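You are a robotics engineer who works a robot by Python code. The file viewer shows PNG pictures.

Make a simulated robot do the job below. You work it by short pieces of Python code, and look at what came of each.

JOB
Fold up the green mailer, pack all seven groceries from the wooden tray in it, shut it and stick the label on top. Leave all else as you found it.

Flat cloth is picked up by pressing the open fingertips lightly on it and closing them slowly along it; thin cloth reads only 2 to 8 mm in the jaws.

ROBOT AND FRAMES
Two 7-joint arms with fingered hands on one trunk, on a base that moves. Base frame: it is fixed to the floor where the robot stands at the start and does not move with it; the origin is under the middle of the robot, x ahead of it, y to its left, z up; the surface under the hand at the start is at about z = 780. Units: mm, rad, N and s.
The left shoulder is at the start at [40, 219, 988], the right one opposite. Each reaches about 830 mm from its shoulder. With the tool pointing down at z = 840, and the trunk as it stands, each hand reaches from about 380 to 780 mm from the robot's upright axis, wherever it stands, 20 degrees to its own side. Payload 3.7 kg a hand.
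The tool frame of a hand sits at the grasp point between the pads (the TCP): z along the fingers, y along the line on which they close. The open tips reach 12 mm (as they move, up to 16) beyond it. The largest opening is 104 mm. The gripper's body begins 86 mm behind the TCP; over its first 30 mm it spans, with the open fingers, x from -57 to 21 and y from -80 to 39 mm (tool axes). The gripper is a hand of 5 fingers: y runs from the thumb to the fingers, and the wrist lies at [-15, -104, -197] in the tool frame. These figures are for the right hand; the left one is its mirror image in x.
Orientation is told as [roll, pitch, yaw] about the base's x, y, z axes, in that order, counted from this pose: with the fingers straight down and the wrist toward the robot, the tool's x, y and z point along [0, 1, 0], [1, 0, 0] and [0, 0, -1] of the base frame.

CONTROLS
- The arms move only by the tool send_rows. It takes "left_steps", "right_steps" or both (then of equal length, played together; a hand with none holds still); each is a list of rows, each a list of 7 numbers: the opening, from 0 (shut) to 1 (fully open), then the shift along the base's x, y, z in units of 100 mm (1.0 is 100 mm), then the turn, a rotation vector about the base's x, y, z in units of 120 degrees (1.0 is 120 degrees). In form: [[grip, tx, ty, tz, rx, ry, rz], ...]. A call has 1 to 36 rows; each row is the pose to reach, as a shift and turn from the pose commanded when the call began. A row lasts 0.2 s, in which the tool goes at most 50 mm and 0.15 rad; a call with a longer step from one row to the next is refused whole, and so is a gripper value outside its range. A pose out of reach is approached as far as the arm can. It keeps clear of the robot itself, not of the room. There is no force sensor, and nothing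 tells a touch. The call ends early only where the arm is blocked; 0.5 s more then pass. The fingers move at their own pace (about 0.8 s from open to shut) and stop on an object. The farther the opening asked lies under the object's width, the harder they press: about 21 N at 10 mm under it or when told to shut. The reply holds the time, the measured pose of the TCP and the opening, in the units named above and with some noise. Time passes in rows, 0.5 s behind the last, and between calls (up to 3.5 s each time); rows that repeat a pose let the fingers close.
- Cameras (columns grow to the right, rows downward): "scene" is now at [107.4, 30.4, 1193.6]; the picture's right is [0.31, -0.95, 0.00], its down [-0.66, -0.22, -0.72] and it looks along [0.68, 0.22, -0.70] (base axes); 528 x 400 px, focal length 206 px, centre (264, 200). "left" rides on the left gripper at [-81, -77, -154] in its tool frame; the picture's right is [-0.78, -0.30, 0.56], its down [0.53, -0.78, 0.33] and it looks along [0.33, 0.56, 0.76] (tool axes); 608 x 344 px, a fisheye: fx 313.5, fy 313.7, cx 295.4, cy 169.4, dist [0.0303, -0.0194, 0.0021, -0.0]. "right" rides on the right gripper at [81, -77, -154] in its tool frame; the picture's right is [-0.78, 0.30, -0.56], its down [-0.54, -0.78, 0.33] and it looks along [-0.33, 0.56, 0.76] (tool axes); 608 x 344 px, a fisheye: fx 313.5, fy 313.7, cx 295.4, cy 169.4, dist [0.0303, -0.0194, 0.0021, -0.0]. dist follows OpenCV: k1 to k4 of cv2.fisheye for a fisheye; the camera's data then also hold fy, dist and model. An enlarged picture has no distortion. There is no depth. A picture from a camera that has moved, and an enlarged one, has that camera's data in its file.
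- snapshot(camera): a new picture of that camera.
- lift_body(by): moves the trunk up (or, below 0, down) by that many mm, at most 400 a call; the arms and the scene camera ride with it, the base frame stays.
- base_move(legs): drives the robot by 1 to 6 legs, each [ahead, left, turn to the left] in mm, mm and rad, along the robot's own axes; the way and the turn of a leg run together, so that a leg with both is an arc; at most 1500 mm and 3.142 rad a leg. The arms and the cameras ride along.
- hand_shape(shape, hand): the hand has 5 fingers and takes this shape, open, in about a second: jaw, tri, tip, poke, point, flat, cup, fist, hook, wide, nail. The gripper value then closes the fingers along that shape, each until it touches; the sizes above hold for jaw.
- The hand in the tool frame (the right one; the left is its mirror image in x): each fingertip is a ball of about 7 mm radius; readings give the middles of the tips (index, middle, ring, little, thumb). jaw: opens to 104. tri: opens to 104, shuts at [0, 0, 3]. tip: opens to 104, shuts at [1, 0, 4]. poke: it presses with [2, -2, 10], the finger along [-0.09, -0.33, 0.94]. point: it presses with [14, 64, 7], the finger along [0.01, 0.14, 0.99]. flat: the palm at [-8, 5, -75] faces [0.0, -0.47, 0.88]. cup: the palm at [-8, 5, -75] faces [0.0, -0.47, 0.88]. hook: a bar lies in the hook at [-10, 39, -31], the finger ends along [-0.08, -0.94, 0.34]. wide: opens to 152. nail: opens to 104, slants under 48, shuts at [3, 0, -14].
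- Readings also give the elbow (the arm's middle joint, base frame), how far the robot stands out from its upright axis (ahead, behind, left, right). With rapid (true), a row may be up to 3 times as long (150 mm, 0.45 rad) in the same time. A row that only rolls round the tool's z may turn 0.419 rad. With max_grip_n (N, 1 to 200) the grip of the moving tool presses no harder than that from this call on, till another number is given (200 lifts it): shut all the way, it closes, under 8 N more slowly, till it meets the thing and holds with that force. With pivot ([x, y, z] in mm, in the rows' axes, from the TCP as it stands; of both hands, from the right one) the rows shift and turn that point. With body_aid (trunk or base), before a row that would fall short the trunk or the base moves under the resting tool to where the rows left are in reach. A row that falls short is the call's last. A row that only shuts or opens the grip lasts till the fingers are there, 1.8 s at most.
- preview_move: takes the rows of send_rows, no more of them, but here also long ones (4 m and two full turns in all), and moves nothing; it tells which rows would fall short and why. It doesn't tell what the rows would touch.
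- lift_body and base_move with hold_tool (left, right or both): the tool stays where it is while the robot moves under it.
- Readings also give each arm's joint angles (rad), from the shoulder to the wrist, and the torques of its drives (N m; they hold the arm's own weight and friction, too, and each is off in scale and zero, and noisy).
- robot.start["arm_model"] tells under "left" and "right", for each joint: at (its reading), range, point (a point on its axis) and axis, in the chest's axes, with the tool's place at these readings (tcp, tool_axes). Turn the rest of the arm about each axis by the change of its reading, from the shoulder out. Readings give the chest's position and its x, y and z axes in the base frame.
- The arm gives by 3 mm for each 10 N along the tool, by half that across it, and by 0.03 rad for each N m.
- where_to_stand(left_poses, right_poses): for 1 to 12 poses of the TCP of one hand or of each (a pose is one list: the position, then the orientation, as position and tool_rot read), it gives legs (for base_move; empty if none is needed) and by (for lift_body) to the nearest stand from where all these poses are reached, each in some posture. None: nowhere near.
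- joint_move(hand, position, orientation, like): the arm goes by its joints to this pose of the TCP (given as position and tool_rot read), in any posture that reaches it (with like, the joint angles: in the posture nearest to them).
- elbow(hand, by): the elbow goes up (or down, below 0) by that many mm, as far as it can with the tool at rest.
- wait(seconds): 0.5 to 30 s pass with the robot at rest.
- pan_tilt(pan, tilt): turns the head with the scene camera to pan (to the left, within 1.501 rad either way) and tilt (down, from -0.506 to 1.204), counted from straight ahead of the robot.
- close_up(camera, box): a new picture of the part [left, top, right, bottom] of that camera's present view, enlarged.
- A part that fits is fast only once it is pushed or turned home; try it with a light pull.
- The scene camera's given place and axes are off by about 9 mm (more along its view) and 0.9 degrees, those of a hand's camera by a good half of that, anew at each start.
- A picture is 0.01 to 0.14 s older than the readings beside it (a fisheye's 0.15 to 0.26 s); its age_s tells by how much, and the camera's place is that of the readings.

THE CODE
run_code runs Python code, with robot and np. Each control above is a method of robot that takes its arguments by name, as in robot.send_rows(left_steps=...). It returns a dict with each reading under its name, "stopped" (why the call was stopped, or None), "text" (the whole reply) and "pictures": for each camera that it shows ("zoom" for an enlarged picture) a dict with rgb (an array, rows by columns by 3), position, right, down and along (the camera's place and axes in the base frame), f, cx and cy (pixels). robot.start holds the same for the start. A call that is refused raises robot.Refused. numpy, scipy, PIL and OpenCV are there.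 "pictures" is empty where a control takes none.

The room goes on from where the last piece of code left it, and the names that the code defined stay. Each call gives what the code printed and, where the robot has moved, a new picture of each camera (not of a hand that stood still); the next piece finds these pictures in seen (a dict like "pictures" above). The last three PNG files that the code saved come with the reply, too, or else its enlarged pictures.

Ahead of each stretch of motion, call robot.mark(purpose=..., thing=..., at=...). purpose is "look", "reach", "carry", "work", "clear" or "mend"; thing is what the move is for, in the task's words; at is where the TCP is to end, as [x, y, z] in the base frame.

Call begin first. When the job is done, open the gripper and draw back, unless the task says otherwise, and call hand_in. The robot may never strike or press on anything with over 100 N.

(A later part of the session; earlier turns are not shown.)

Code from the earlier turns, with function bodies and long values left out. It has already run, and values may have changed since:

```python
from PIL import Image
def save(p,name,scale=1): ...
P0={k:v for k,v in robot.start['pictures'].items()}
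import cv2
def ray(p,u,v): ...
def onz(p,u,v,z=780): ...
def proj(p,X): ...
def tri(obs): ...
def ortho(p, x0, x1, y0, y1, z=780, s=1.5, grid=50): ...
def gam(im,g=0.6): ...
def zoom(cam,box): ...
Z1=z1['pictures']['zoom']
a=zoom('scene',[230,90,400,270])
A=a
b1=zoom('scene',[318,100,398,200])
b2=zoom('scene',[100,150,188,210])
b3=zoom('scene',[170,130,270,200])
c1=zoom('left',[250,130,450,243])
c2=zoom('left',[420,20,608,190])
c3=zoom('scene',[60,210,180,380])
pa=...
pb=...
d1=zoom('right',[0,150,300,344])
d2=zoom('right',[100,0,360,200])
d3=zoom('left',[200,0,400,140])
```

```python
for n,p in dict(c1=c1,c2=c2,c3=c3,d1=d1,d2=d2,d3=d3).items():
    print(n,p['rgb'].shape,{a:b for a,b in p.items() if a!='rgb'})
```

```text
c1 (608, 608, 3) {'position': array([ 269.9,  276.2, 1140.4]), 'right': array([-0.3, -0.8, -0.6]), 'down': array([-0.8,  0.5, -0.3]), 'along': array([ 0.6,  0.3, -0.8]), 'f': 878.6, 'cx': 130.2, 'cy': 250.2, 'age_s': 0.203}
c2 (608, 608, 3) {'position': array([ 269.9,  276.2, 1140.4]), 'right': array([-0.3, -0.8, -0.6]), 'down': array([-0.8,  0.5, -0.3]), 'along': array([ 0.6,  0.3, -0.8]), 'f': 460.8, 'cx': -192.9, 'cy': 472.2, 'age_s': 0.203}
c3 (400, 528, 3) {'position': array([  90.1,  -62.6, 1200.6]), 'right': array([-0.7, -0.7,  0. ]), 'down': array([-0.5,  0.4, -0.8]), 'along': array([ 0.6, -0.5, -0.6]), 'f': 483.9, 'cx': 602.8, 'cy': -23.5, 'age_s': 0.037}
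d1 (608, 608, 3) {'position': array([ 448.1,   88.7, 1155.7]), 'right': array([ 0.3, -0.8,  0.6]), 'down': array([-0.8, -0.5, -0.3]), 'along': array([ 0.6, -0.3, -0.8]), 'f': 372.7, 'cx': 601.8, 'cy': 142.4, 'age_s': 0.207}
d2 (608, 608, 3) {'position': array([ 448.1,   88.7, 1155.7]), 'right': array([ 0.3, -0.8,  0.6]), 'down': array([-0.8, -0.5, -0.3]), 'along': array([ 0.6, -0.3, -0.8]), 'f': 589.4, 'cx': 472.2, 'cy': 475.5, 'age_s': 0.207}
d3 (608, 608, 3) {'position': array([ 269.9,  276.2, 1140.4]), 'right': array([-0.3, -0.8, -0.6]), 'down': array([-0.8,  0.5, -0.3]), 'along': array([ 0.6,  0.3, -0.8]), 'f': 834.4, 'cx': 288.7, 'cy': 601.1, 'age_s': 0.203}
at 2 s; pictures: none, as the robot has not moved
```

```python
def show(p,name,g=0.7,s=2):
    im=Image.fromarray(gam(p['rgb'],g)); im.resize((int(im.width*s),int(im.height*s)),Image.LANCZOS).save(name)
pc=dict(sRBf=(887,175),sRBn=(826,200),sRFf=(692,257),sRFn=(602,294),FRc=(530,335),BRc=(935,159),ROf=(722,430),ROb=(1055,234),eFR1=(503,552),eFR2=(392,547),eBR1=(1127,183),eBR2=(1112,160),RIf=(914,507))
pb['RIf']=(753,358)
for k in pb:
    obs=[(c3,pb[k][0]/2,pb[k][1]/2)]
    if k in pa: obs.append((c2,pa[k][0]/2,pa[k][1]*608/688))
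    if k in pc: obs.append((d1,pc[k][0]/2,pc[k][1]*608/688))
    X,e=tri(obs)
    print(k,X,e,[onz(*o,783)[:2] for o in obs])
```

```text
sRBf [603.9  81.7 771.1] [6.8, 6.2, 2.2] [array([599.8,  77.6]), array([586.5,  93.2]), array([597.4,  80.4])]
sRBn [569.3  93.2 771.2] [6.7, 6.0, 2.0] [array([565.6,  88.5]), array([553.7, 104. ]), array([564. ,  91.9])]
sRFf [504.7 114.4 771.6] [6.7, 6.4, 2.1] [array([502.4, 109.5]), array([491.5, 124.5]), array([501.8, 112. ])]
sRFn [470.1 126.  771. ] [6.3, 6.1, 1.6] [array([467.3, 120.2]), array([458.1, 135.3]), array([468.4, 123.6])]
FRc [440.7 130.4 771.1] [6.6, 6.3, 2.2] [array([438.7, 124.2]), array([430.2, 140.1]), array([439.5, 127.5])]
BRc [631.1  68.3 771.3] [6.6, 5.5, 1.7] [array([626.3,  64. ]), array([613.3,  79.6]), array([623.8,  68.5])]
RIb [ 564.7 -117.3  768.8] [5.7, 5.7] [array([ 557.1, -117.3]), array([546.8, -96.7])]
ROf [411.3  37.9 768.9] [6.7, 5.7, 1.3] [array([407.9,  32.2]), array([401.2,  51.6]), array([411.4,  39.9])]
ROb [600.  -24.4 770.6] [7.1, 5.8, 1.6] [array([595.3, -27.5]), array([582.4,  -8.5]), array([593.4, -20.4])]
eFR1 [341.6  65.2 768. ] [6.2, 6.1, 1.7] [array([339.2,  59.1]), array([334.4,  78.7]), array([344.4,  65. ])]
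eFR2 [338.4  94.  768.6] [6.3, 6.0, 1.1] [array([336.4,  86.8]), array([331.2, 105.4]), array([341.6,  93.3])]
eBR1 [673.  -42.4 771. ] [6.7, 5.2, 1.7] [array([667.2, -45.1]), array([653. , -27.1]), array([664.4, -37.2])]
eBR2 [690.8 -22.2 771.8] [6.8, 5.6, 1.2] [array([686. , -24.9]), array([670.1,  -8.3]), array([682.5, -18.1])]
RIf [389.3 -58.9 774.2] [3.6, 3.6] [array([385.2, -62. ]), array([389.5, -52. ])]
at 2 s; pictures: none, as the robot has not moved
```

```python
robot.mark(purpose='look',thing='mailer and table leg',at=[523.9,6.4,1001.0])
r=robot.pan_tilt(pan=0.45,tilt=1.15)
S2=robot.snapshot(camera='scene')['pictures']['scene']
show(S2,'o1.png',0.6)
Image.fromarray(gam(ortho(S2,-500,900,-600,1200,z=0,s=0.6,grid=100))).save('o2.png')
e1=zoom('left',[190,100,310,220]); show(e1,'o3.png',0.55,1.5)
```

```text
at 4 s; pictures: scene, o1.png, o2.png, o3.png
```

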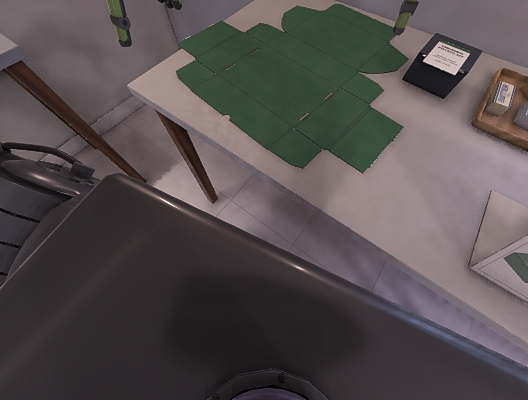

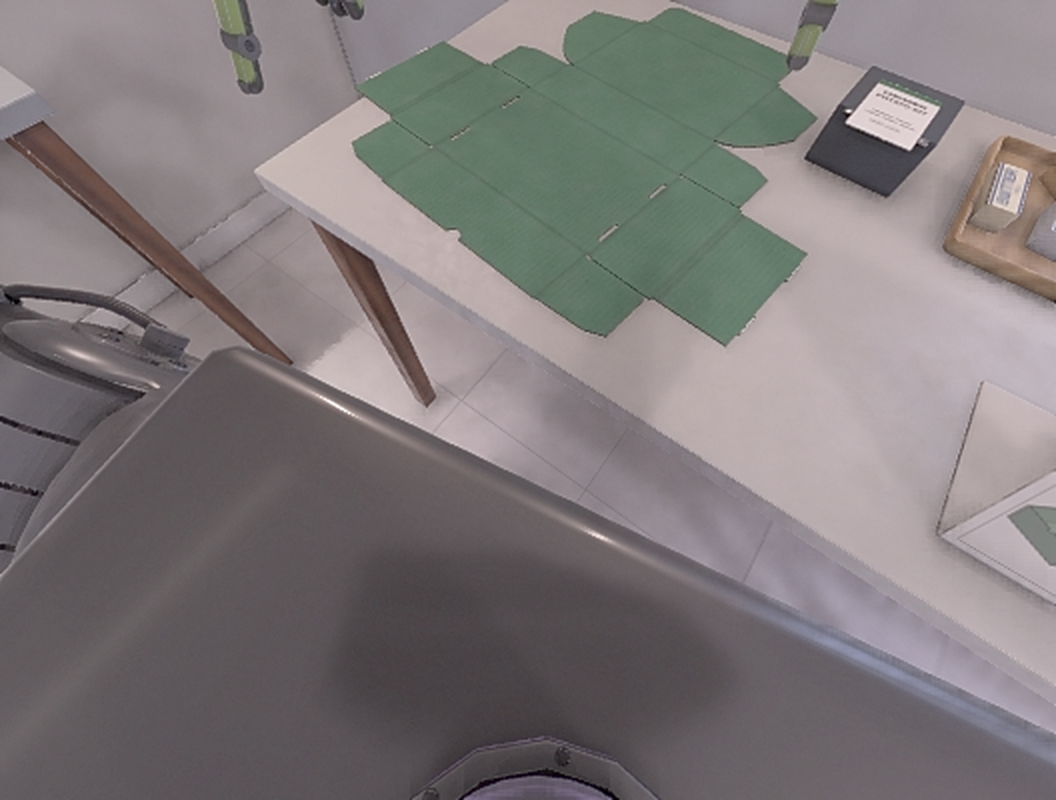

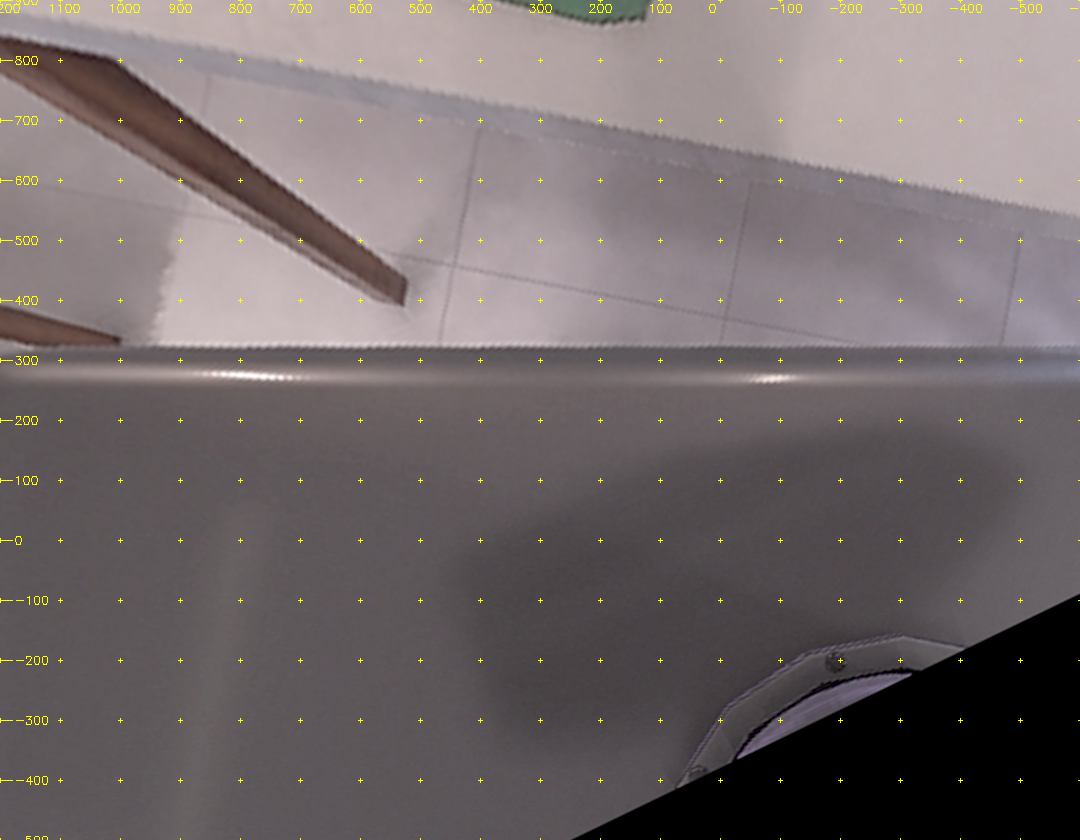

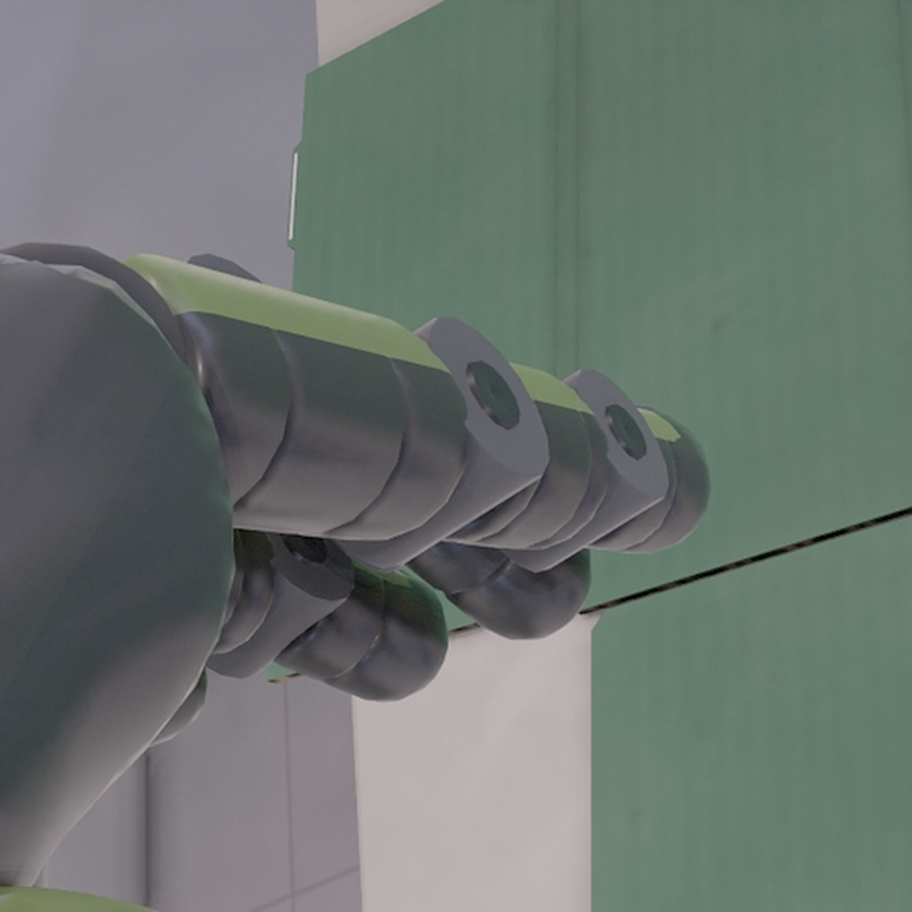

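```python
e2=zoom('left',[440,170,608,344]); show(e2,'o1.png',0.5,1.5)
print(S2['position'])
Image.fromarray(gam(ortho(P0['left'],-300,700,-500,800,z=250,s=0.8,grid=100),0.5)).save('o2.png')
Image.fromarray(gam(ortho(P0['scene'],-300,700,-500,800,z=250,s=0.8,grid=100),0.5)).save('o3.png')
```

```text
[  79.2   30.3 1163.9]
at 4 s; pictures: o1.png, o2.png, o3.png
```

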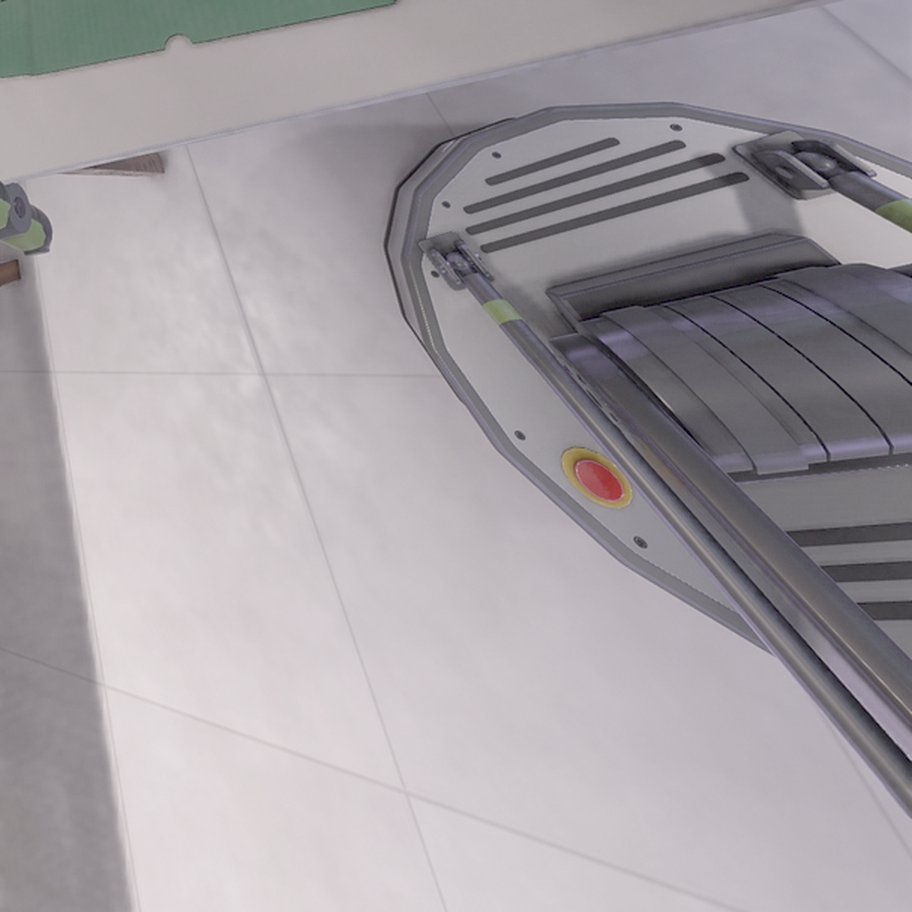

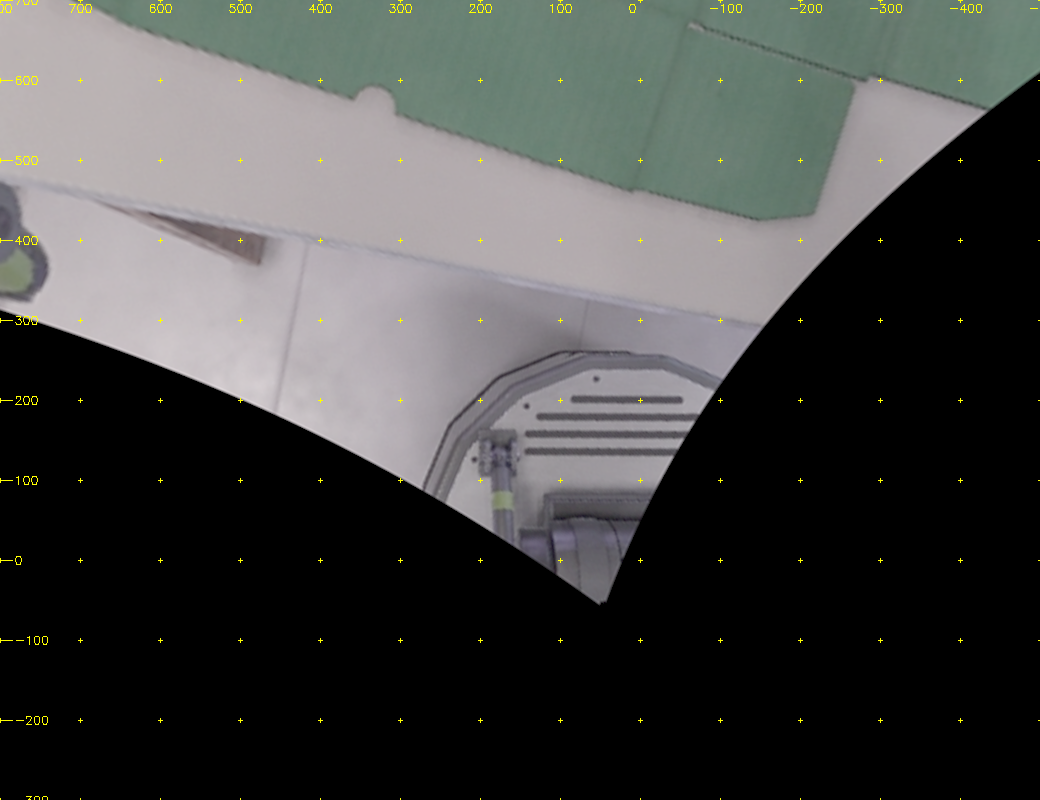

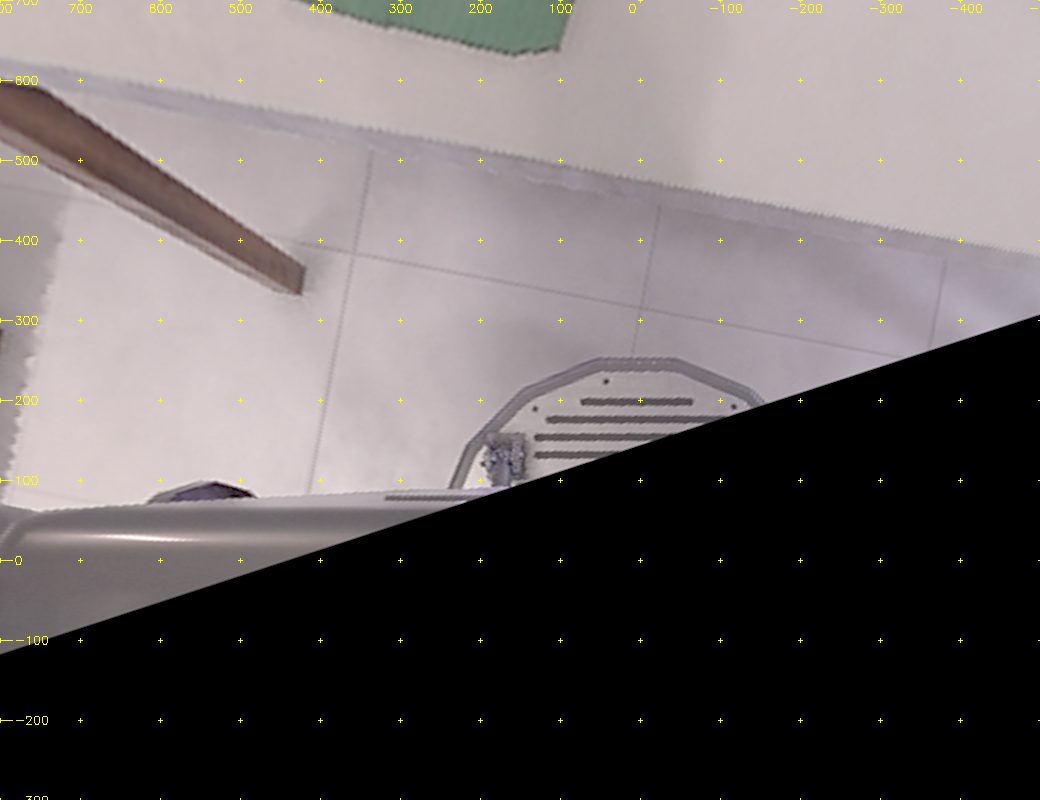

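```python
for nm,(u,v,z) in dict(othertab=(25,52,750),othertab2=(0,34,750),wall1=(135,104,0),wall2=(68,158,0),tabFL=(128,86,780),leg=(214,202,0)).items():
    print(nm,onz(S2,u,v,z))
from scipy.spatial.transform import Rotation as Rot, Slerp
R0=np.array([[0,1,0],[1,0,0],[0,0,-1.]])
def Rrpy(rpy): return Rot.from_euler('xyz',rpy).as_matrix()@R0
def rpy_of(R): return Rot.from_matrix(R@R0.T).as_euler('xyz')
AM=robot.start['arm_model']
def fk(h,q,full=False):
    m=AM[h];T=np.eye(4);pts=[];axs=[]
    for i in range(7):
        a=np.array(m['axis'][i]);a=a/np.linalg.norm(a);p=np.array(m['point'][i])
        pts.append(T[:3,:3]@p+T[:3,3]);axs.append(T[:3,:3]@a)
        Rm=Rot.from_rotvec(a*(q[i]-m['at'][i])).as_matrix()
        Ti=np.eye(4);Ti[:3,:3]=Rm;Ti[:3,3]=p-Rm@p
        T=T@Ti
    P=T[:3,:3]@np.array(m['tcp'])+T[:3,3];Rm=T[:3,:3]@np.array(m['tool_axes']).T
    return (P,Rm,np.array(pts),np.array(axs)) if full else (P,Rm)
def jac(h,rd):
    P,Rm,pts,axs=fk(h,rd[h+'_joint angles'],True)
    C=np.array(rd['chest axes']).T
    return np.vstack([C@np.cross(axs,P-pts).T/1000,C@axs.T])
for h in ('left','right'):
    P,Rm,pts,axs=fk(h,r[h+'_joint angles'],True)
    print(h,P+r['chest position'],r[h+'_position'],np.linalg.norm(pts[3]-pts[1]),np.linalg.norm(pts[5]-pts[3]))
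    print([Rm.T@(p-P) for p in pts[4:]])
print(robot.where_to_stand(left_poses=[[576,300,790,0,0,-0.3],[780,330,790,0,-0.5,-0.3]],right_poses=[[380,240,790,0,-0.5,0.0],[420,0,790,0,-0.5,-0.3]])['text'])
```

```text
othertab [ 380.4 1035.9  750. ]
othertab2 [ 412.  1198.8  750. ]
wall1 [ 847.2 1521.6    0. ]
wall2 [ 247.  1592.7    0. ]
tabFL [377.5 584.2 780. ]
leg [400.9 527.1   0. ]
left [346.7 353.2 990.4] [347.2, 354.7, 987.7] 317.77389782395954 293.40078245256234
[array([ 136. , -236.3, -110.1]), array([  15. , -104.5, -197.2]), array([  15. ,  -71.3, -153.4])]
right [ 523.2    3.2 1003.6] [524.0, 6.1, 1001.0] 317.77943453894915 293.4805794501963
[array([-199.1, -154.3, -140.4]), array([ -15.1, -104.4, -197.3]), array([ -15. ,  -71.3, -153.3])]
legs: [[75.0, 150.0, 0.0], [0.0, 0.0, -0.262]]
by: -200.0
at 4 s; pictures: scene
```

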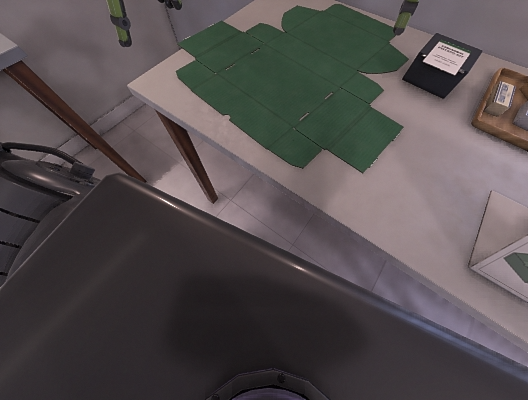

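```python
for uv in [(0,607),(300,607),(607,607),(0,300)]: print(uv,onz(e2,*uv,0))
R00=robot.start
def tipsW(rd,h):
    return np.array(rd[h+'_position'])+np.array(rd[h+'_fingertips'])@Rrpy(rd[h+'_tool_rot']).T
def overlay(p,pts,name,s=2,g=0.7,segs=None,rad=None):
    im=cv2.resize(gam(p['rgb'],g),None,fx=s,fy=s,interpolation=cv2.INTER_CUBIC)
    if pts is not None and len(pts):
        for X,uv in zip(np.atleast_2d(pts),proj(p,pts)):
            rr=3 if rad is None else int(rad*p['f']*s/np.linalg.norm(X-p['position']))
            if np.all(np.abs(uv)<1e4): cv2.circle(im,(int(uv[0]*s),int(uv[1]*s)),rr,(255,255,0),1,cv2.LINE_AA)
    if segs is not None:
        for a,b in segs:
            X=np.linspace(a,b,8)
            if np.min((X-p['position'])@p['along'])<5: continue
            uv=proj(p,X)*s
            cv2.polylines(im,[(uv*8).astype(np.int32)],False,(255,80,80),1,cv2.LINE_AA,3)
    Image.fromarray(im).save(name)
allt=np.vstack([tipsW(R00,'left'),tipsW(R00,'right')])
overlay(Z1,allt,'o1.png',rad=7)
overlay(P0['left'],allt,'o2.png',rad=7)
overlay(P0['right'],allt,'o3.png',rad=7)
```

```text
(0, 607) [-591.5 1412.6    0. ]
(300, 607) [-519.   634.8    0. ]
(607, 607) [-477.9  193.5    0. ]
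(0, 300) [  -8.6 1190.7    0. ]
at 4 s; pictures: o1.png, o2.png, o3.png
```

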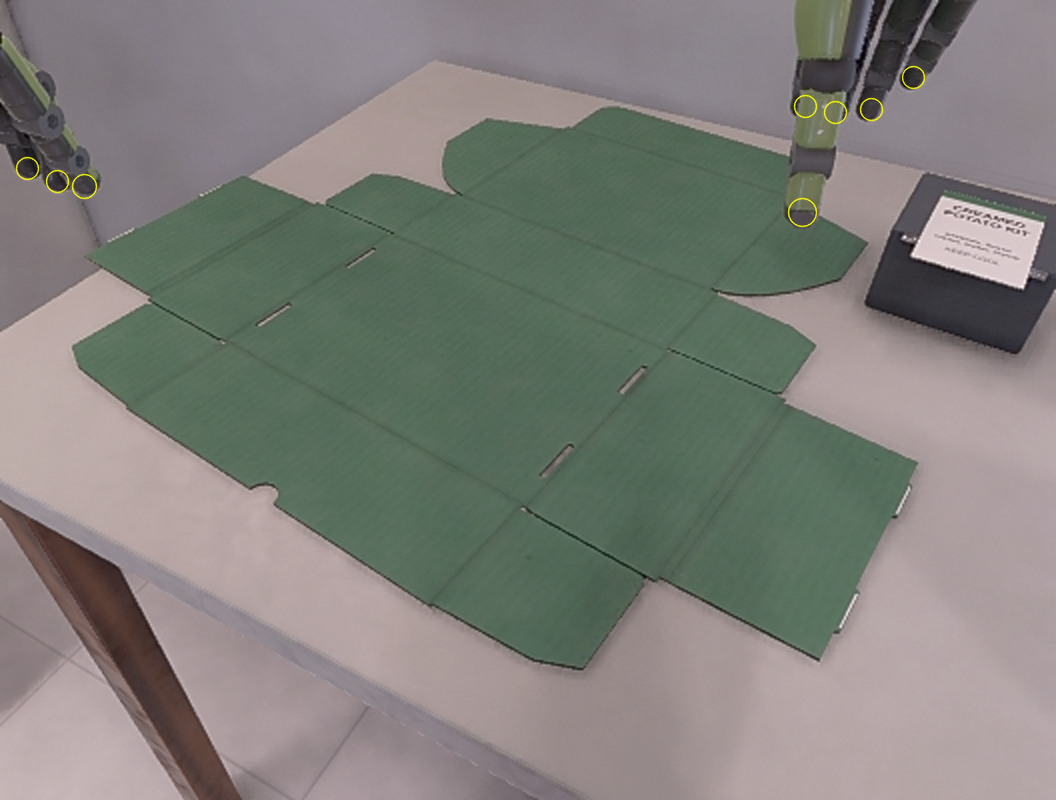

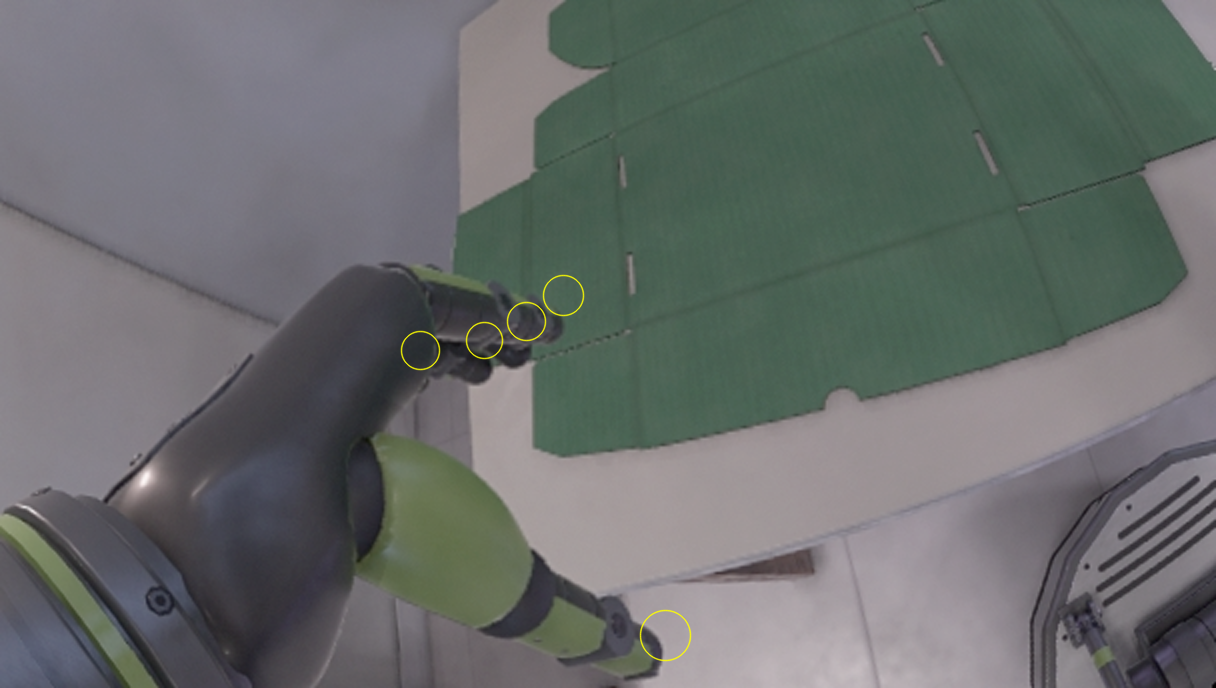

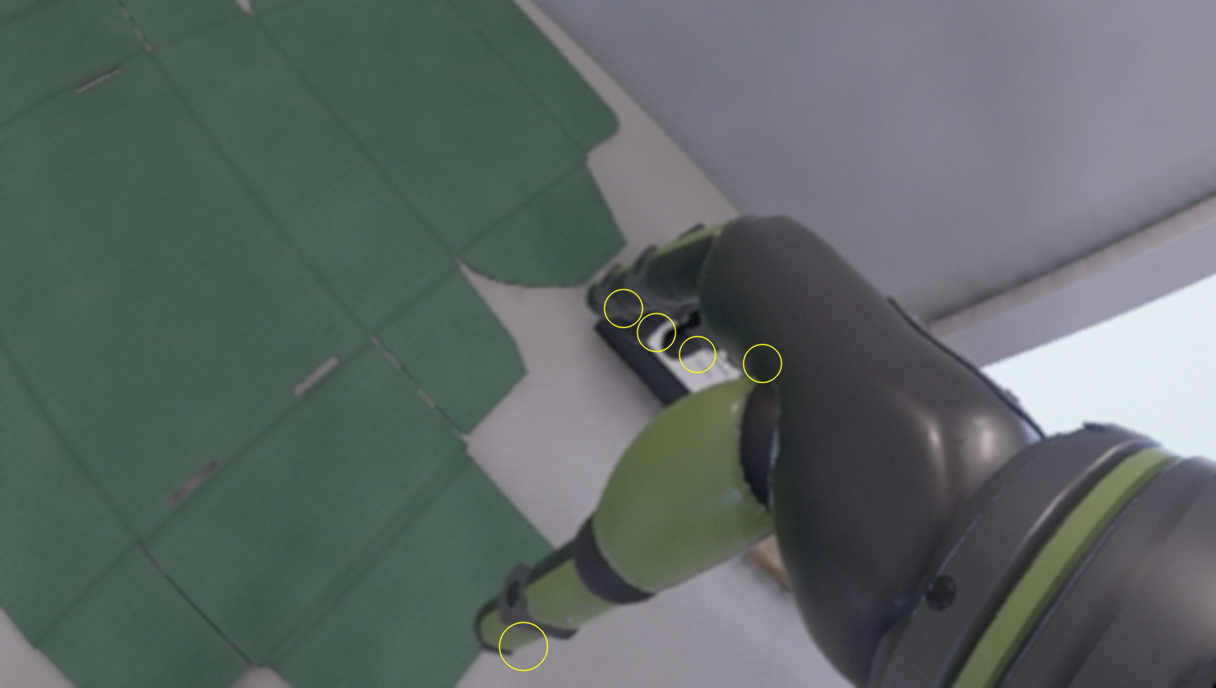

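```python
def brief(r):
    s=f"t={r['time']} stopped={r['stopped']} base={r['robot x, y, heading']} chest={r['chest position']}"
    for h in ('left','right'):
        s+=f"\n {h}: p={r[h+'_position']} rpy={r[h+'_tool_rot']} w={r[h+'_grip_width']} {r[h+'_shape']} q={r[h+'_joint angles']} elbow={r[h+'_elbow']}"
    print(s)
robot.mark(purpose='reach',thing='green mailer',at=[511,259,1100])
r=robot.lift_body(by=100)
r=robot.base_move(legs=[[-53,408,-0.303]])
brief(r)
r=robot.pan_tilt(pan=0.0,tilt=0.8)
print(r['text'])
```

```text
t=8.6 stopped=None base=[9.8, 411.6, -0.298] chest=[11.4, 412.9, 1085.6]
 left: p=[447.6, 648.1, 1087.6] rpy=[-0.006, 0.0, -0.3] w=103.6 jaw q=[0.311, 1.728, 0.384, 2.169, 1.719, -1.524, 0.653] elbow=[206.2, 907.7, 1147.0]
 right: p=[512.6, 261.7, 1101.2] rpy=[-0.004, 0.0, -0.301] w=103.9 jaw q=[1.962, 0.237, -1.401, 1.457, -1.829, 1.648, -1.953] elbow=[240.2, 52.7, 1210.6]
time: 9.9
left_position: [447.2, 649.8, 1087.6]
left_tool_rot: [-0.004, 0.0, -0.3]
left_grip_width: 103.6
left_shape: jaw
left_fingertips: [[-6.6, 58.0, 3.3], [11.2, 59.4, 4.3], [28.2, 60.2, 0.1], [42.5, 57.1, -19.8], [-0.4, -59.2, 2.4]]
left_joint angles: [0.311, 1.73, 0.384, 2.169, 1.719, -1.524, 0.653]
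left_joint torques: [4.45, 8.88, 4.52, -2.81, -0.43, 1.03, 0.17]
left_elbow: [204.1, 905.4, 1145.6]
right_position: [512.6, 261.9, 1100.6]
right_tool_rot: [-0.002, 0.003, -0.302]
right_grip_width: 103.9
right_shape: jaw
right_fingertips: [[5.6, 58.7, 3.1], [-10.6, 59.0, 3.9], [-28.1, 59.2, 0.0], [-43.0, 57.3, -19.4], [-0.1, -59.0, 2.1]]
right_joint angles: [1.962, 0.237, -1.401, 1.456, -1.829, 1.646, -1.953]
right_joint torques: [16.24, 2.62, 6.0, -1.6, -0.61, -0.06, 0.0]
right_elbow: [240.2, 52.7, 1210.6]
trunk travel left (down, up): [-324.0, 147.0]
robot x, y, heading: [9.8, 411.6, -0.298]
stands out: [601.0, 387.0, 605.0, 339.0]
chest position: [11.1, 413.0, 1085.8]
chest axes: [[0.9548, -0.2971, -0.0011], [0.2971, 0.9548, -0.0018], [0.0016, 0.0014, 1.0]]
head pan, tilt: [-0.002, 0.801]
at 10 s; pictures: scene, right, left
```

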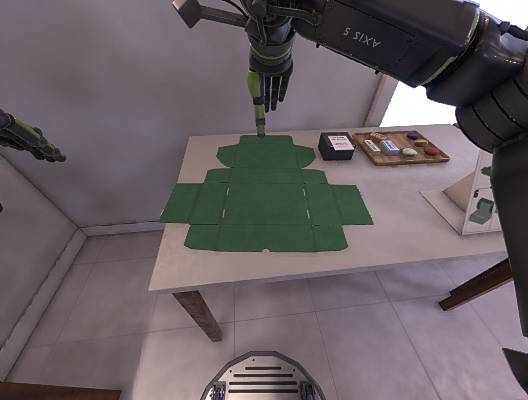

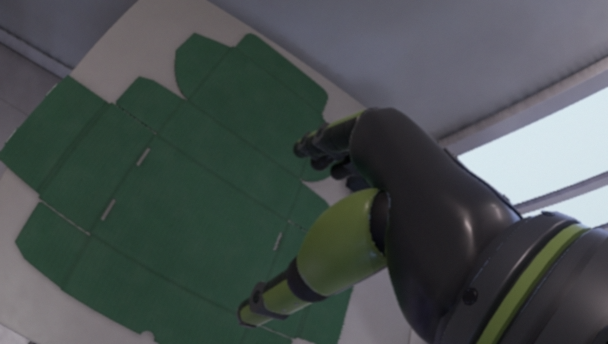

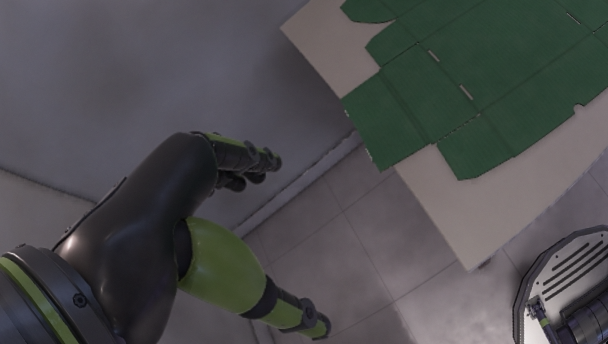

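```python
R01=r; P1=dict(seen)
g1=zoom('scene',[150,150,280,262]); show(g1,'o1.png')
g2=zoom('scene',[250,150,380,262]); show(g2,'o2.png')
g3=zoom('scene',[200,110,330,190]); show(g3,'o3.png')
g4=zoom('scene',[350,115,455,180])
g5=zoom('scene',[300,110,388,176])
```

```text
at 10 s; pictures: o1.png, o2.png, o3.png
```

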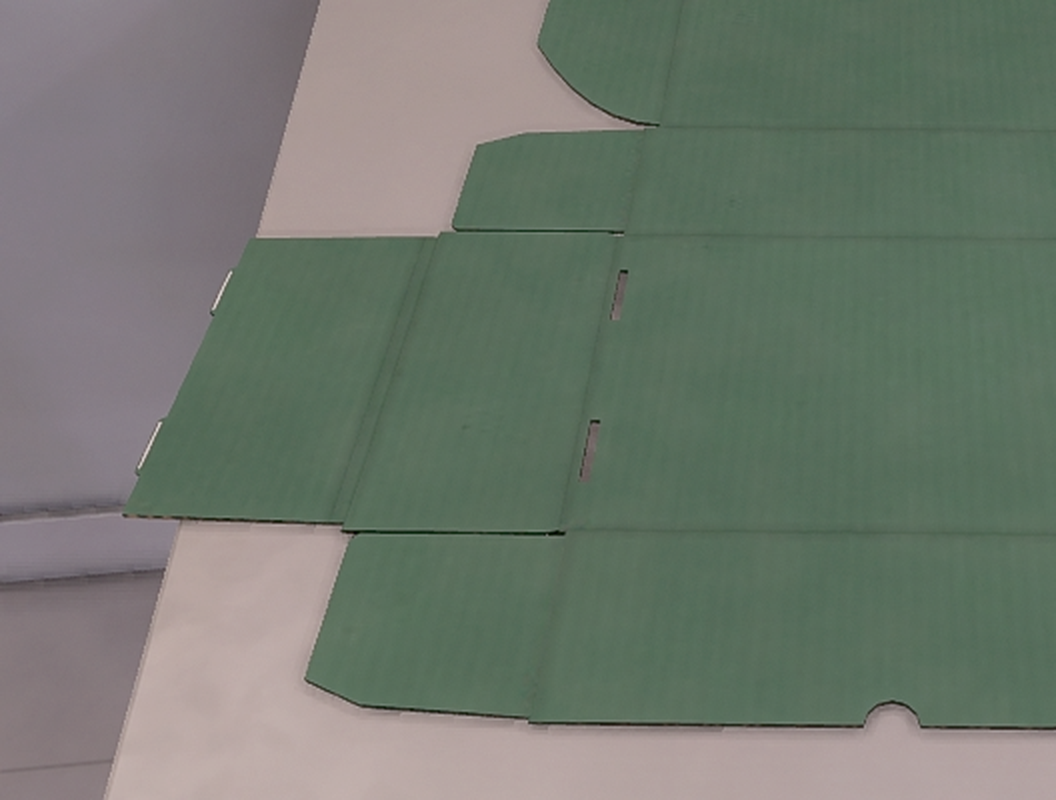

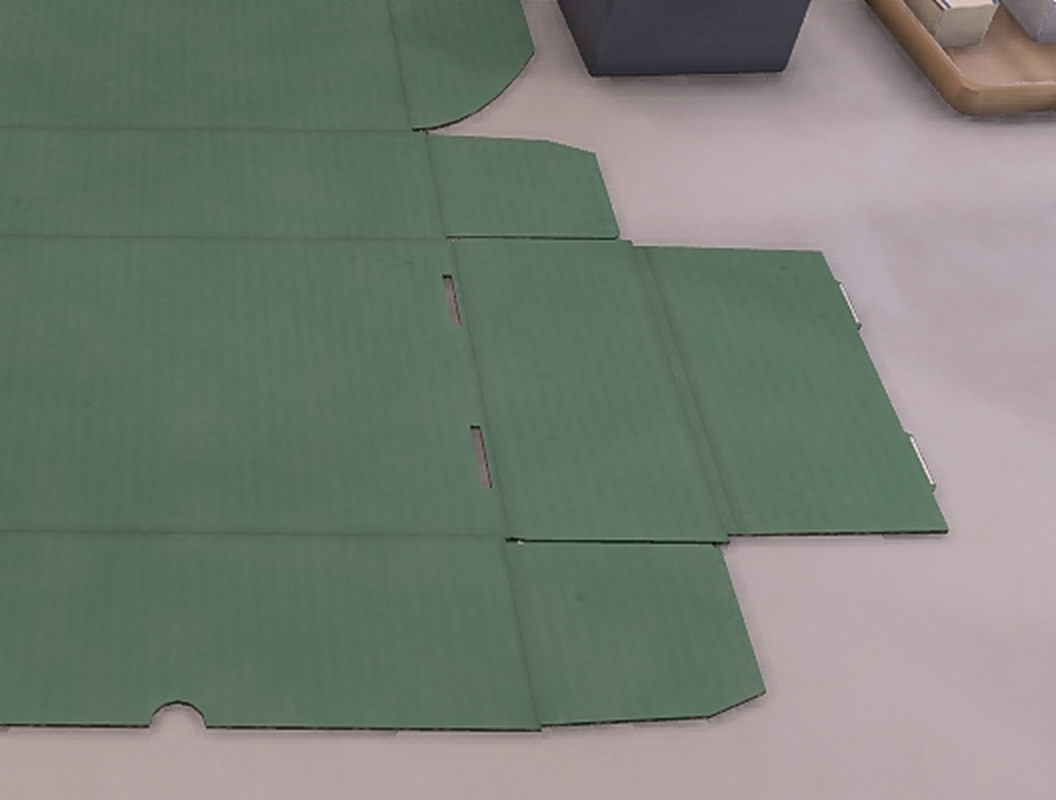

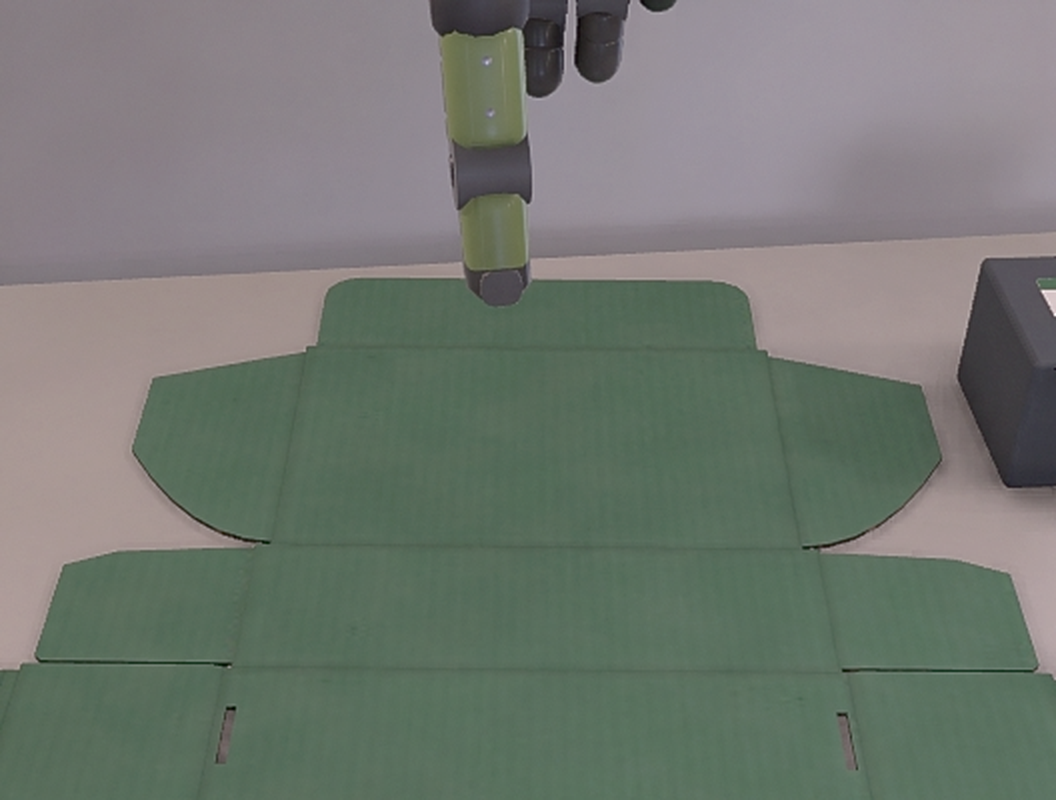

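```python
from scipy.optimize import least_squares
OBS=[]
def add(p,cam,d,sx=.5,sy=.5):
    for k,(u,v) in d.items(): OBS.append((p,cam,k,u*sx,v*sy))
add(g1,'scene',dict(sLBf=(624,270),sLBn=(614,320),sLFf=(595,421),sLFn=(584,482),FLc=(564,533),BLc=(624,233),LIb=(250,238),LIf=(123,515),LOb=(440,233),LOf=(343,529),eFL1=(305,679),eFL2=(362,705),eBL1=(476,145),eBL2=(525,133),FWl=(529,721),notchL=(864,723),notchR=(921,724),wL1=(538,45),lidLc=(659,124)))
add(g2,'scene',dict(sRBf=(447,275),sRBn=(457,325),sRFf=(475,426),sRFn=(487,488),FRc=(507,539),BRc=(447,238),RIb=(822,252),RIf=(948,530),ROb=(631,241),ROf=(729,541),eFR1=(766,690),eFR2=(709,715),eBR1=(595,153),eBR2=(547,141),FWr=(541,728),notchL=(150,724),notchR=(206,725),wR1=(534,49),lidRc=(413,128)))
add(g3,'scene',dict(wL1=(133,450),wL2=(153,378),lidLf=(307,346),wR1=(941,459),wR2=(920,385),lidRf=(767,351),lidLc=(270,542),lidRc=(803,547),flapM=(540,280),flapL=(345,279),flapR=(725,282)))
add(Z1,'scene',dict(sLBf=(374,249),sLBn=(348,266),sLFf=(289,305),sLFn=(259,325),FLc=(226,343),BLc=(394,233),LIb=(244,176),LIf=(85,258),eFL1=(73,346),eFL2=(79,368),FWl=(127,408),wL2=(488,119),wR2=(867,243),wR1=(840,279),RIb=(917,463),RIf=(818,658),eFR1=(583,667),eBR1=(816,345),FRc=(522,508),BRc=(668,349),sRFn=(542,476),sRFf=(571,446),sRBn=(621,393),sRBf=(644,367)))
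add(c3,'scene',pb); add(c2,'left',pa,.5,608/688); add(d1,'right',pc,.5,608/688)
add(d3,'left',dict(sLBf=(658,396),sLBn=(664,448),sLFf=(679,551),sLFn=(686,613),BLc=(642,360),FLc=(682,667),LIb=(211,491),eBL1=(422,334),wL1=(455,215),wL2=(454,146)),.5,608/688)
add(P1['right'],'right',dict(sLBf=(148,149),sLBn=(138,166),sLFf=(113,200),sLFn=(102,220),eFL1=(15,242),wL2=(194,33)),1,1)
tl=tipsW(R00,'left');tr=tipsW(R00,'right')
KN=[(Z1,'scene',tr[4],803/2,211/2),(Z1,'scene',tl[0],85/2,184/2),(Z1,'scene',tl[1],58/2,180/2),(Z1,'scene',tr[2],872/2,108/2),(Z1,'scene',tr[3],913/2,76/2),(g3,'scene',tipsW(R01,'right')[4],498/2,277/2),(g3,'scene',tipsW(R01,'right')[2],598/2,59/2),
 (P0['left'],'left',tl[0],543/2,322/2),(P0['left'],'left',tl[4],637/2,648/2),(P0['right'],'right',tr[0],607/2,293/2),(P0['right'],'right',tr[4],502/2,625/2)]
def corr(p,e):
    q=dict(p);M=np.array([p['right'],p['down'],p['along']],float).T
    q['position']=np.array(p['position'])+M@e[:3]
    M2=M@Rot.from_rotvec(e[3:]).as_matrix()
    q['right'],q['down'],q['along']=M2.T
    return q
names=sorted({o[2] for o in OBS}); idx={k:i for i,k in enumerate(names)}
x0=np.zeros(19+2*len(names));x0[18]=783
for o in OBS[::-1]: x0[19+2*idx[o[2]]:21+2*idx[o[2]]]=onz(o[0],o[3],o[4],783)[:2]
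ci={'scene':0,'left':6,'right':12}
def res(x):
    out=[];cache={}
    for p,c,k,u,v in OBS:
        if id(p) not in cache: cache[id(p)]=corr(p,x[ci[c]:ci[c]+6])
        X=[*x[19+2*idx[k]:21+2*idx[k]],x[18]]
        out+=list((proj(cache[id(p)],X)[0]-[u,v])/p['f']*np.linalg.norm(X-p['position'])/1.0)
    for p,c,X,u,v in KN:
        out+=list((proj(corr(p,x[ci[c]:ci[c]+6]),X)[0]-[u,v])/p['f']*np.linalg.norm(X-p['position'])/1.0)
    for c,i in ci.items():
        out+=list(x[i:i+3]/6)+list(x[i+3:i+6]/0.01)
    return np.array(out)
sol=least_squares(res,x0,loss='soft_l1',x_scale=np.r_[[1,1,1,.002,.002,.002]*3,np.ones(len(x0)-18)])
x=sol.x;CAL={c:x[i:i+6] for c,i in ci.items()}
for c in CAL: print(c,CAL[c][:3],np.degrees(CAL[c][3:]))
print('z',x[18],'rms',np.sqrt(np.mean(sol.fun**2)))
FP={k:x[19+2*idx[k]:21+2*idx[k]] for k in names}
Cc=np.mean([FP[k] for k in ['FLc','FRc','BLc','BRc']],0)
dl=sum(FP[a]-FP[b] for a,b in [('LIb','RIb'),('LIf','RIf'),('eFL1','eFR1'),('eBL1','eBR1')]);psi=np.arctan2(-dl[0],dl[1])
print(Cc,psi*57.3)
Rz2=np.array([[np.cos(psi),-np.sin(psi)],[np.sin(psi),np.cos(psi)]])
for k in names: print(k,Rz2.T@(FP[k]-Cc),end='; ')
show(g4,'o1.png'); show(g5,'o2.png')
```

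```text
scene [-1.3  2.2 -0.4] [ 0.1  0.2 -0.2]
left [  6.8 -11.1  -9.1] [-0.3 -0.1 -0.4]
right [ 6.6  6.2 -6.4] [0.5 0.  0.2]
z 781.4660029599895 rms 0.6484322337724333
[573.2 227.8] -17.810225861504335
BLc [ 98.3 141. ]; BRc [  98.8 -140.8]; FLc [-98.6 140.9]; FRc [ -98.5 -141. ]; FWl [-189.5  140.7]; FWr [-189.  -140.3]; LIb [ 90.9 334.4]; LIf [-91.3 333.9]; LOb [ 97.1 237.1]; LOf [-97.  237.2]; RIb [  90.2 -333.6]; RIf [ -90.9 -332.8]; ROb [  97.5 -236.7]; ROf [ -98.3 -236.3]; eBL1 [171.6 232.9]; eBL2 [183.3 207.7]; eBR1 [ 171.6 -231.9]; eBR2 [ 182.7 -207.6]; eFL1 [-171.8  232.2]; eFL2 [-183.3  206.9]; eFR1 [-171.5 -231.8]; eFR2 [-183.2 -206.6]; flapL [456.9 117.3]; flapM [457.8  -1.8]; flapR [ 457.5 -114.7]; lidLc [192.4 133.3]; lidLf [378.7 132.9]; lidRc [ 192.5 -133. ]; lidRf [ 377.8 -132.7]; notchL [-188.7   11.2]; notchR [-188.9  -10.7]; sLBf [ 67.9 137.1]; sLBn [ 33.  136.8]; sLFf [-35.1 137.2]; sLFn [-69.9 136.9]; sRBf [  69.  -136.4]; sRBn [  33.2 -136.5]; sRFf [ -33.6 -136.3]; sRFn [ -69.7 -136.3]; wL1 [271.  215.6]; wL2 [343.  215.9]; wR1 [ 270.9 -215.1]; wR2 [ 341.4 -215.1];
at 10 s; pictures: o1.png, o2.png
```

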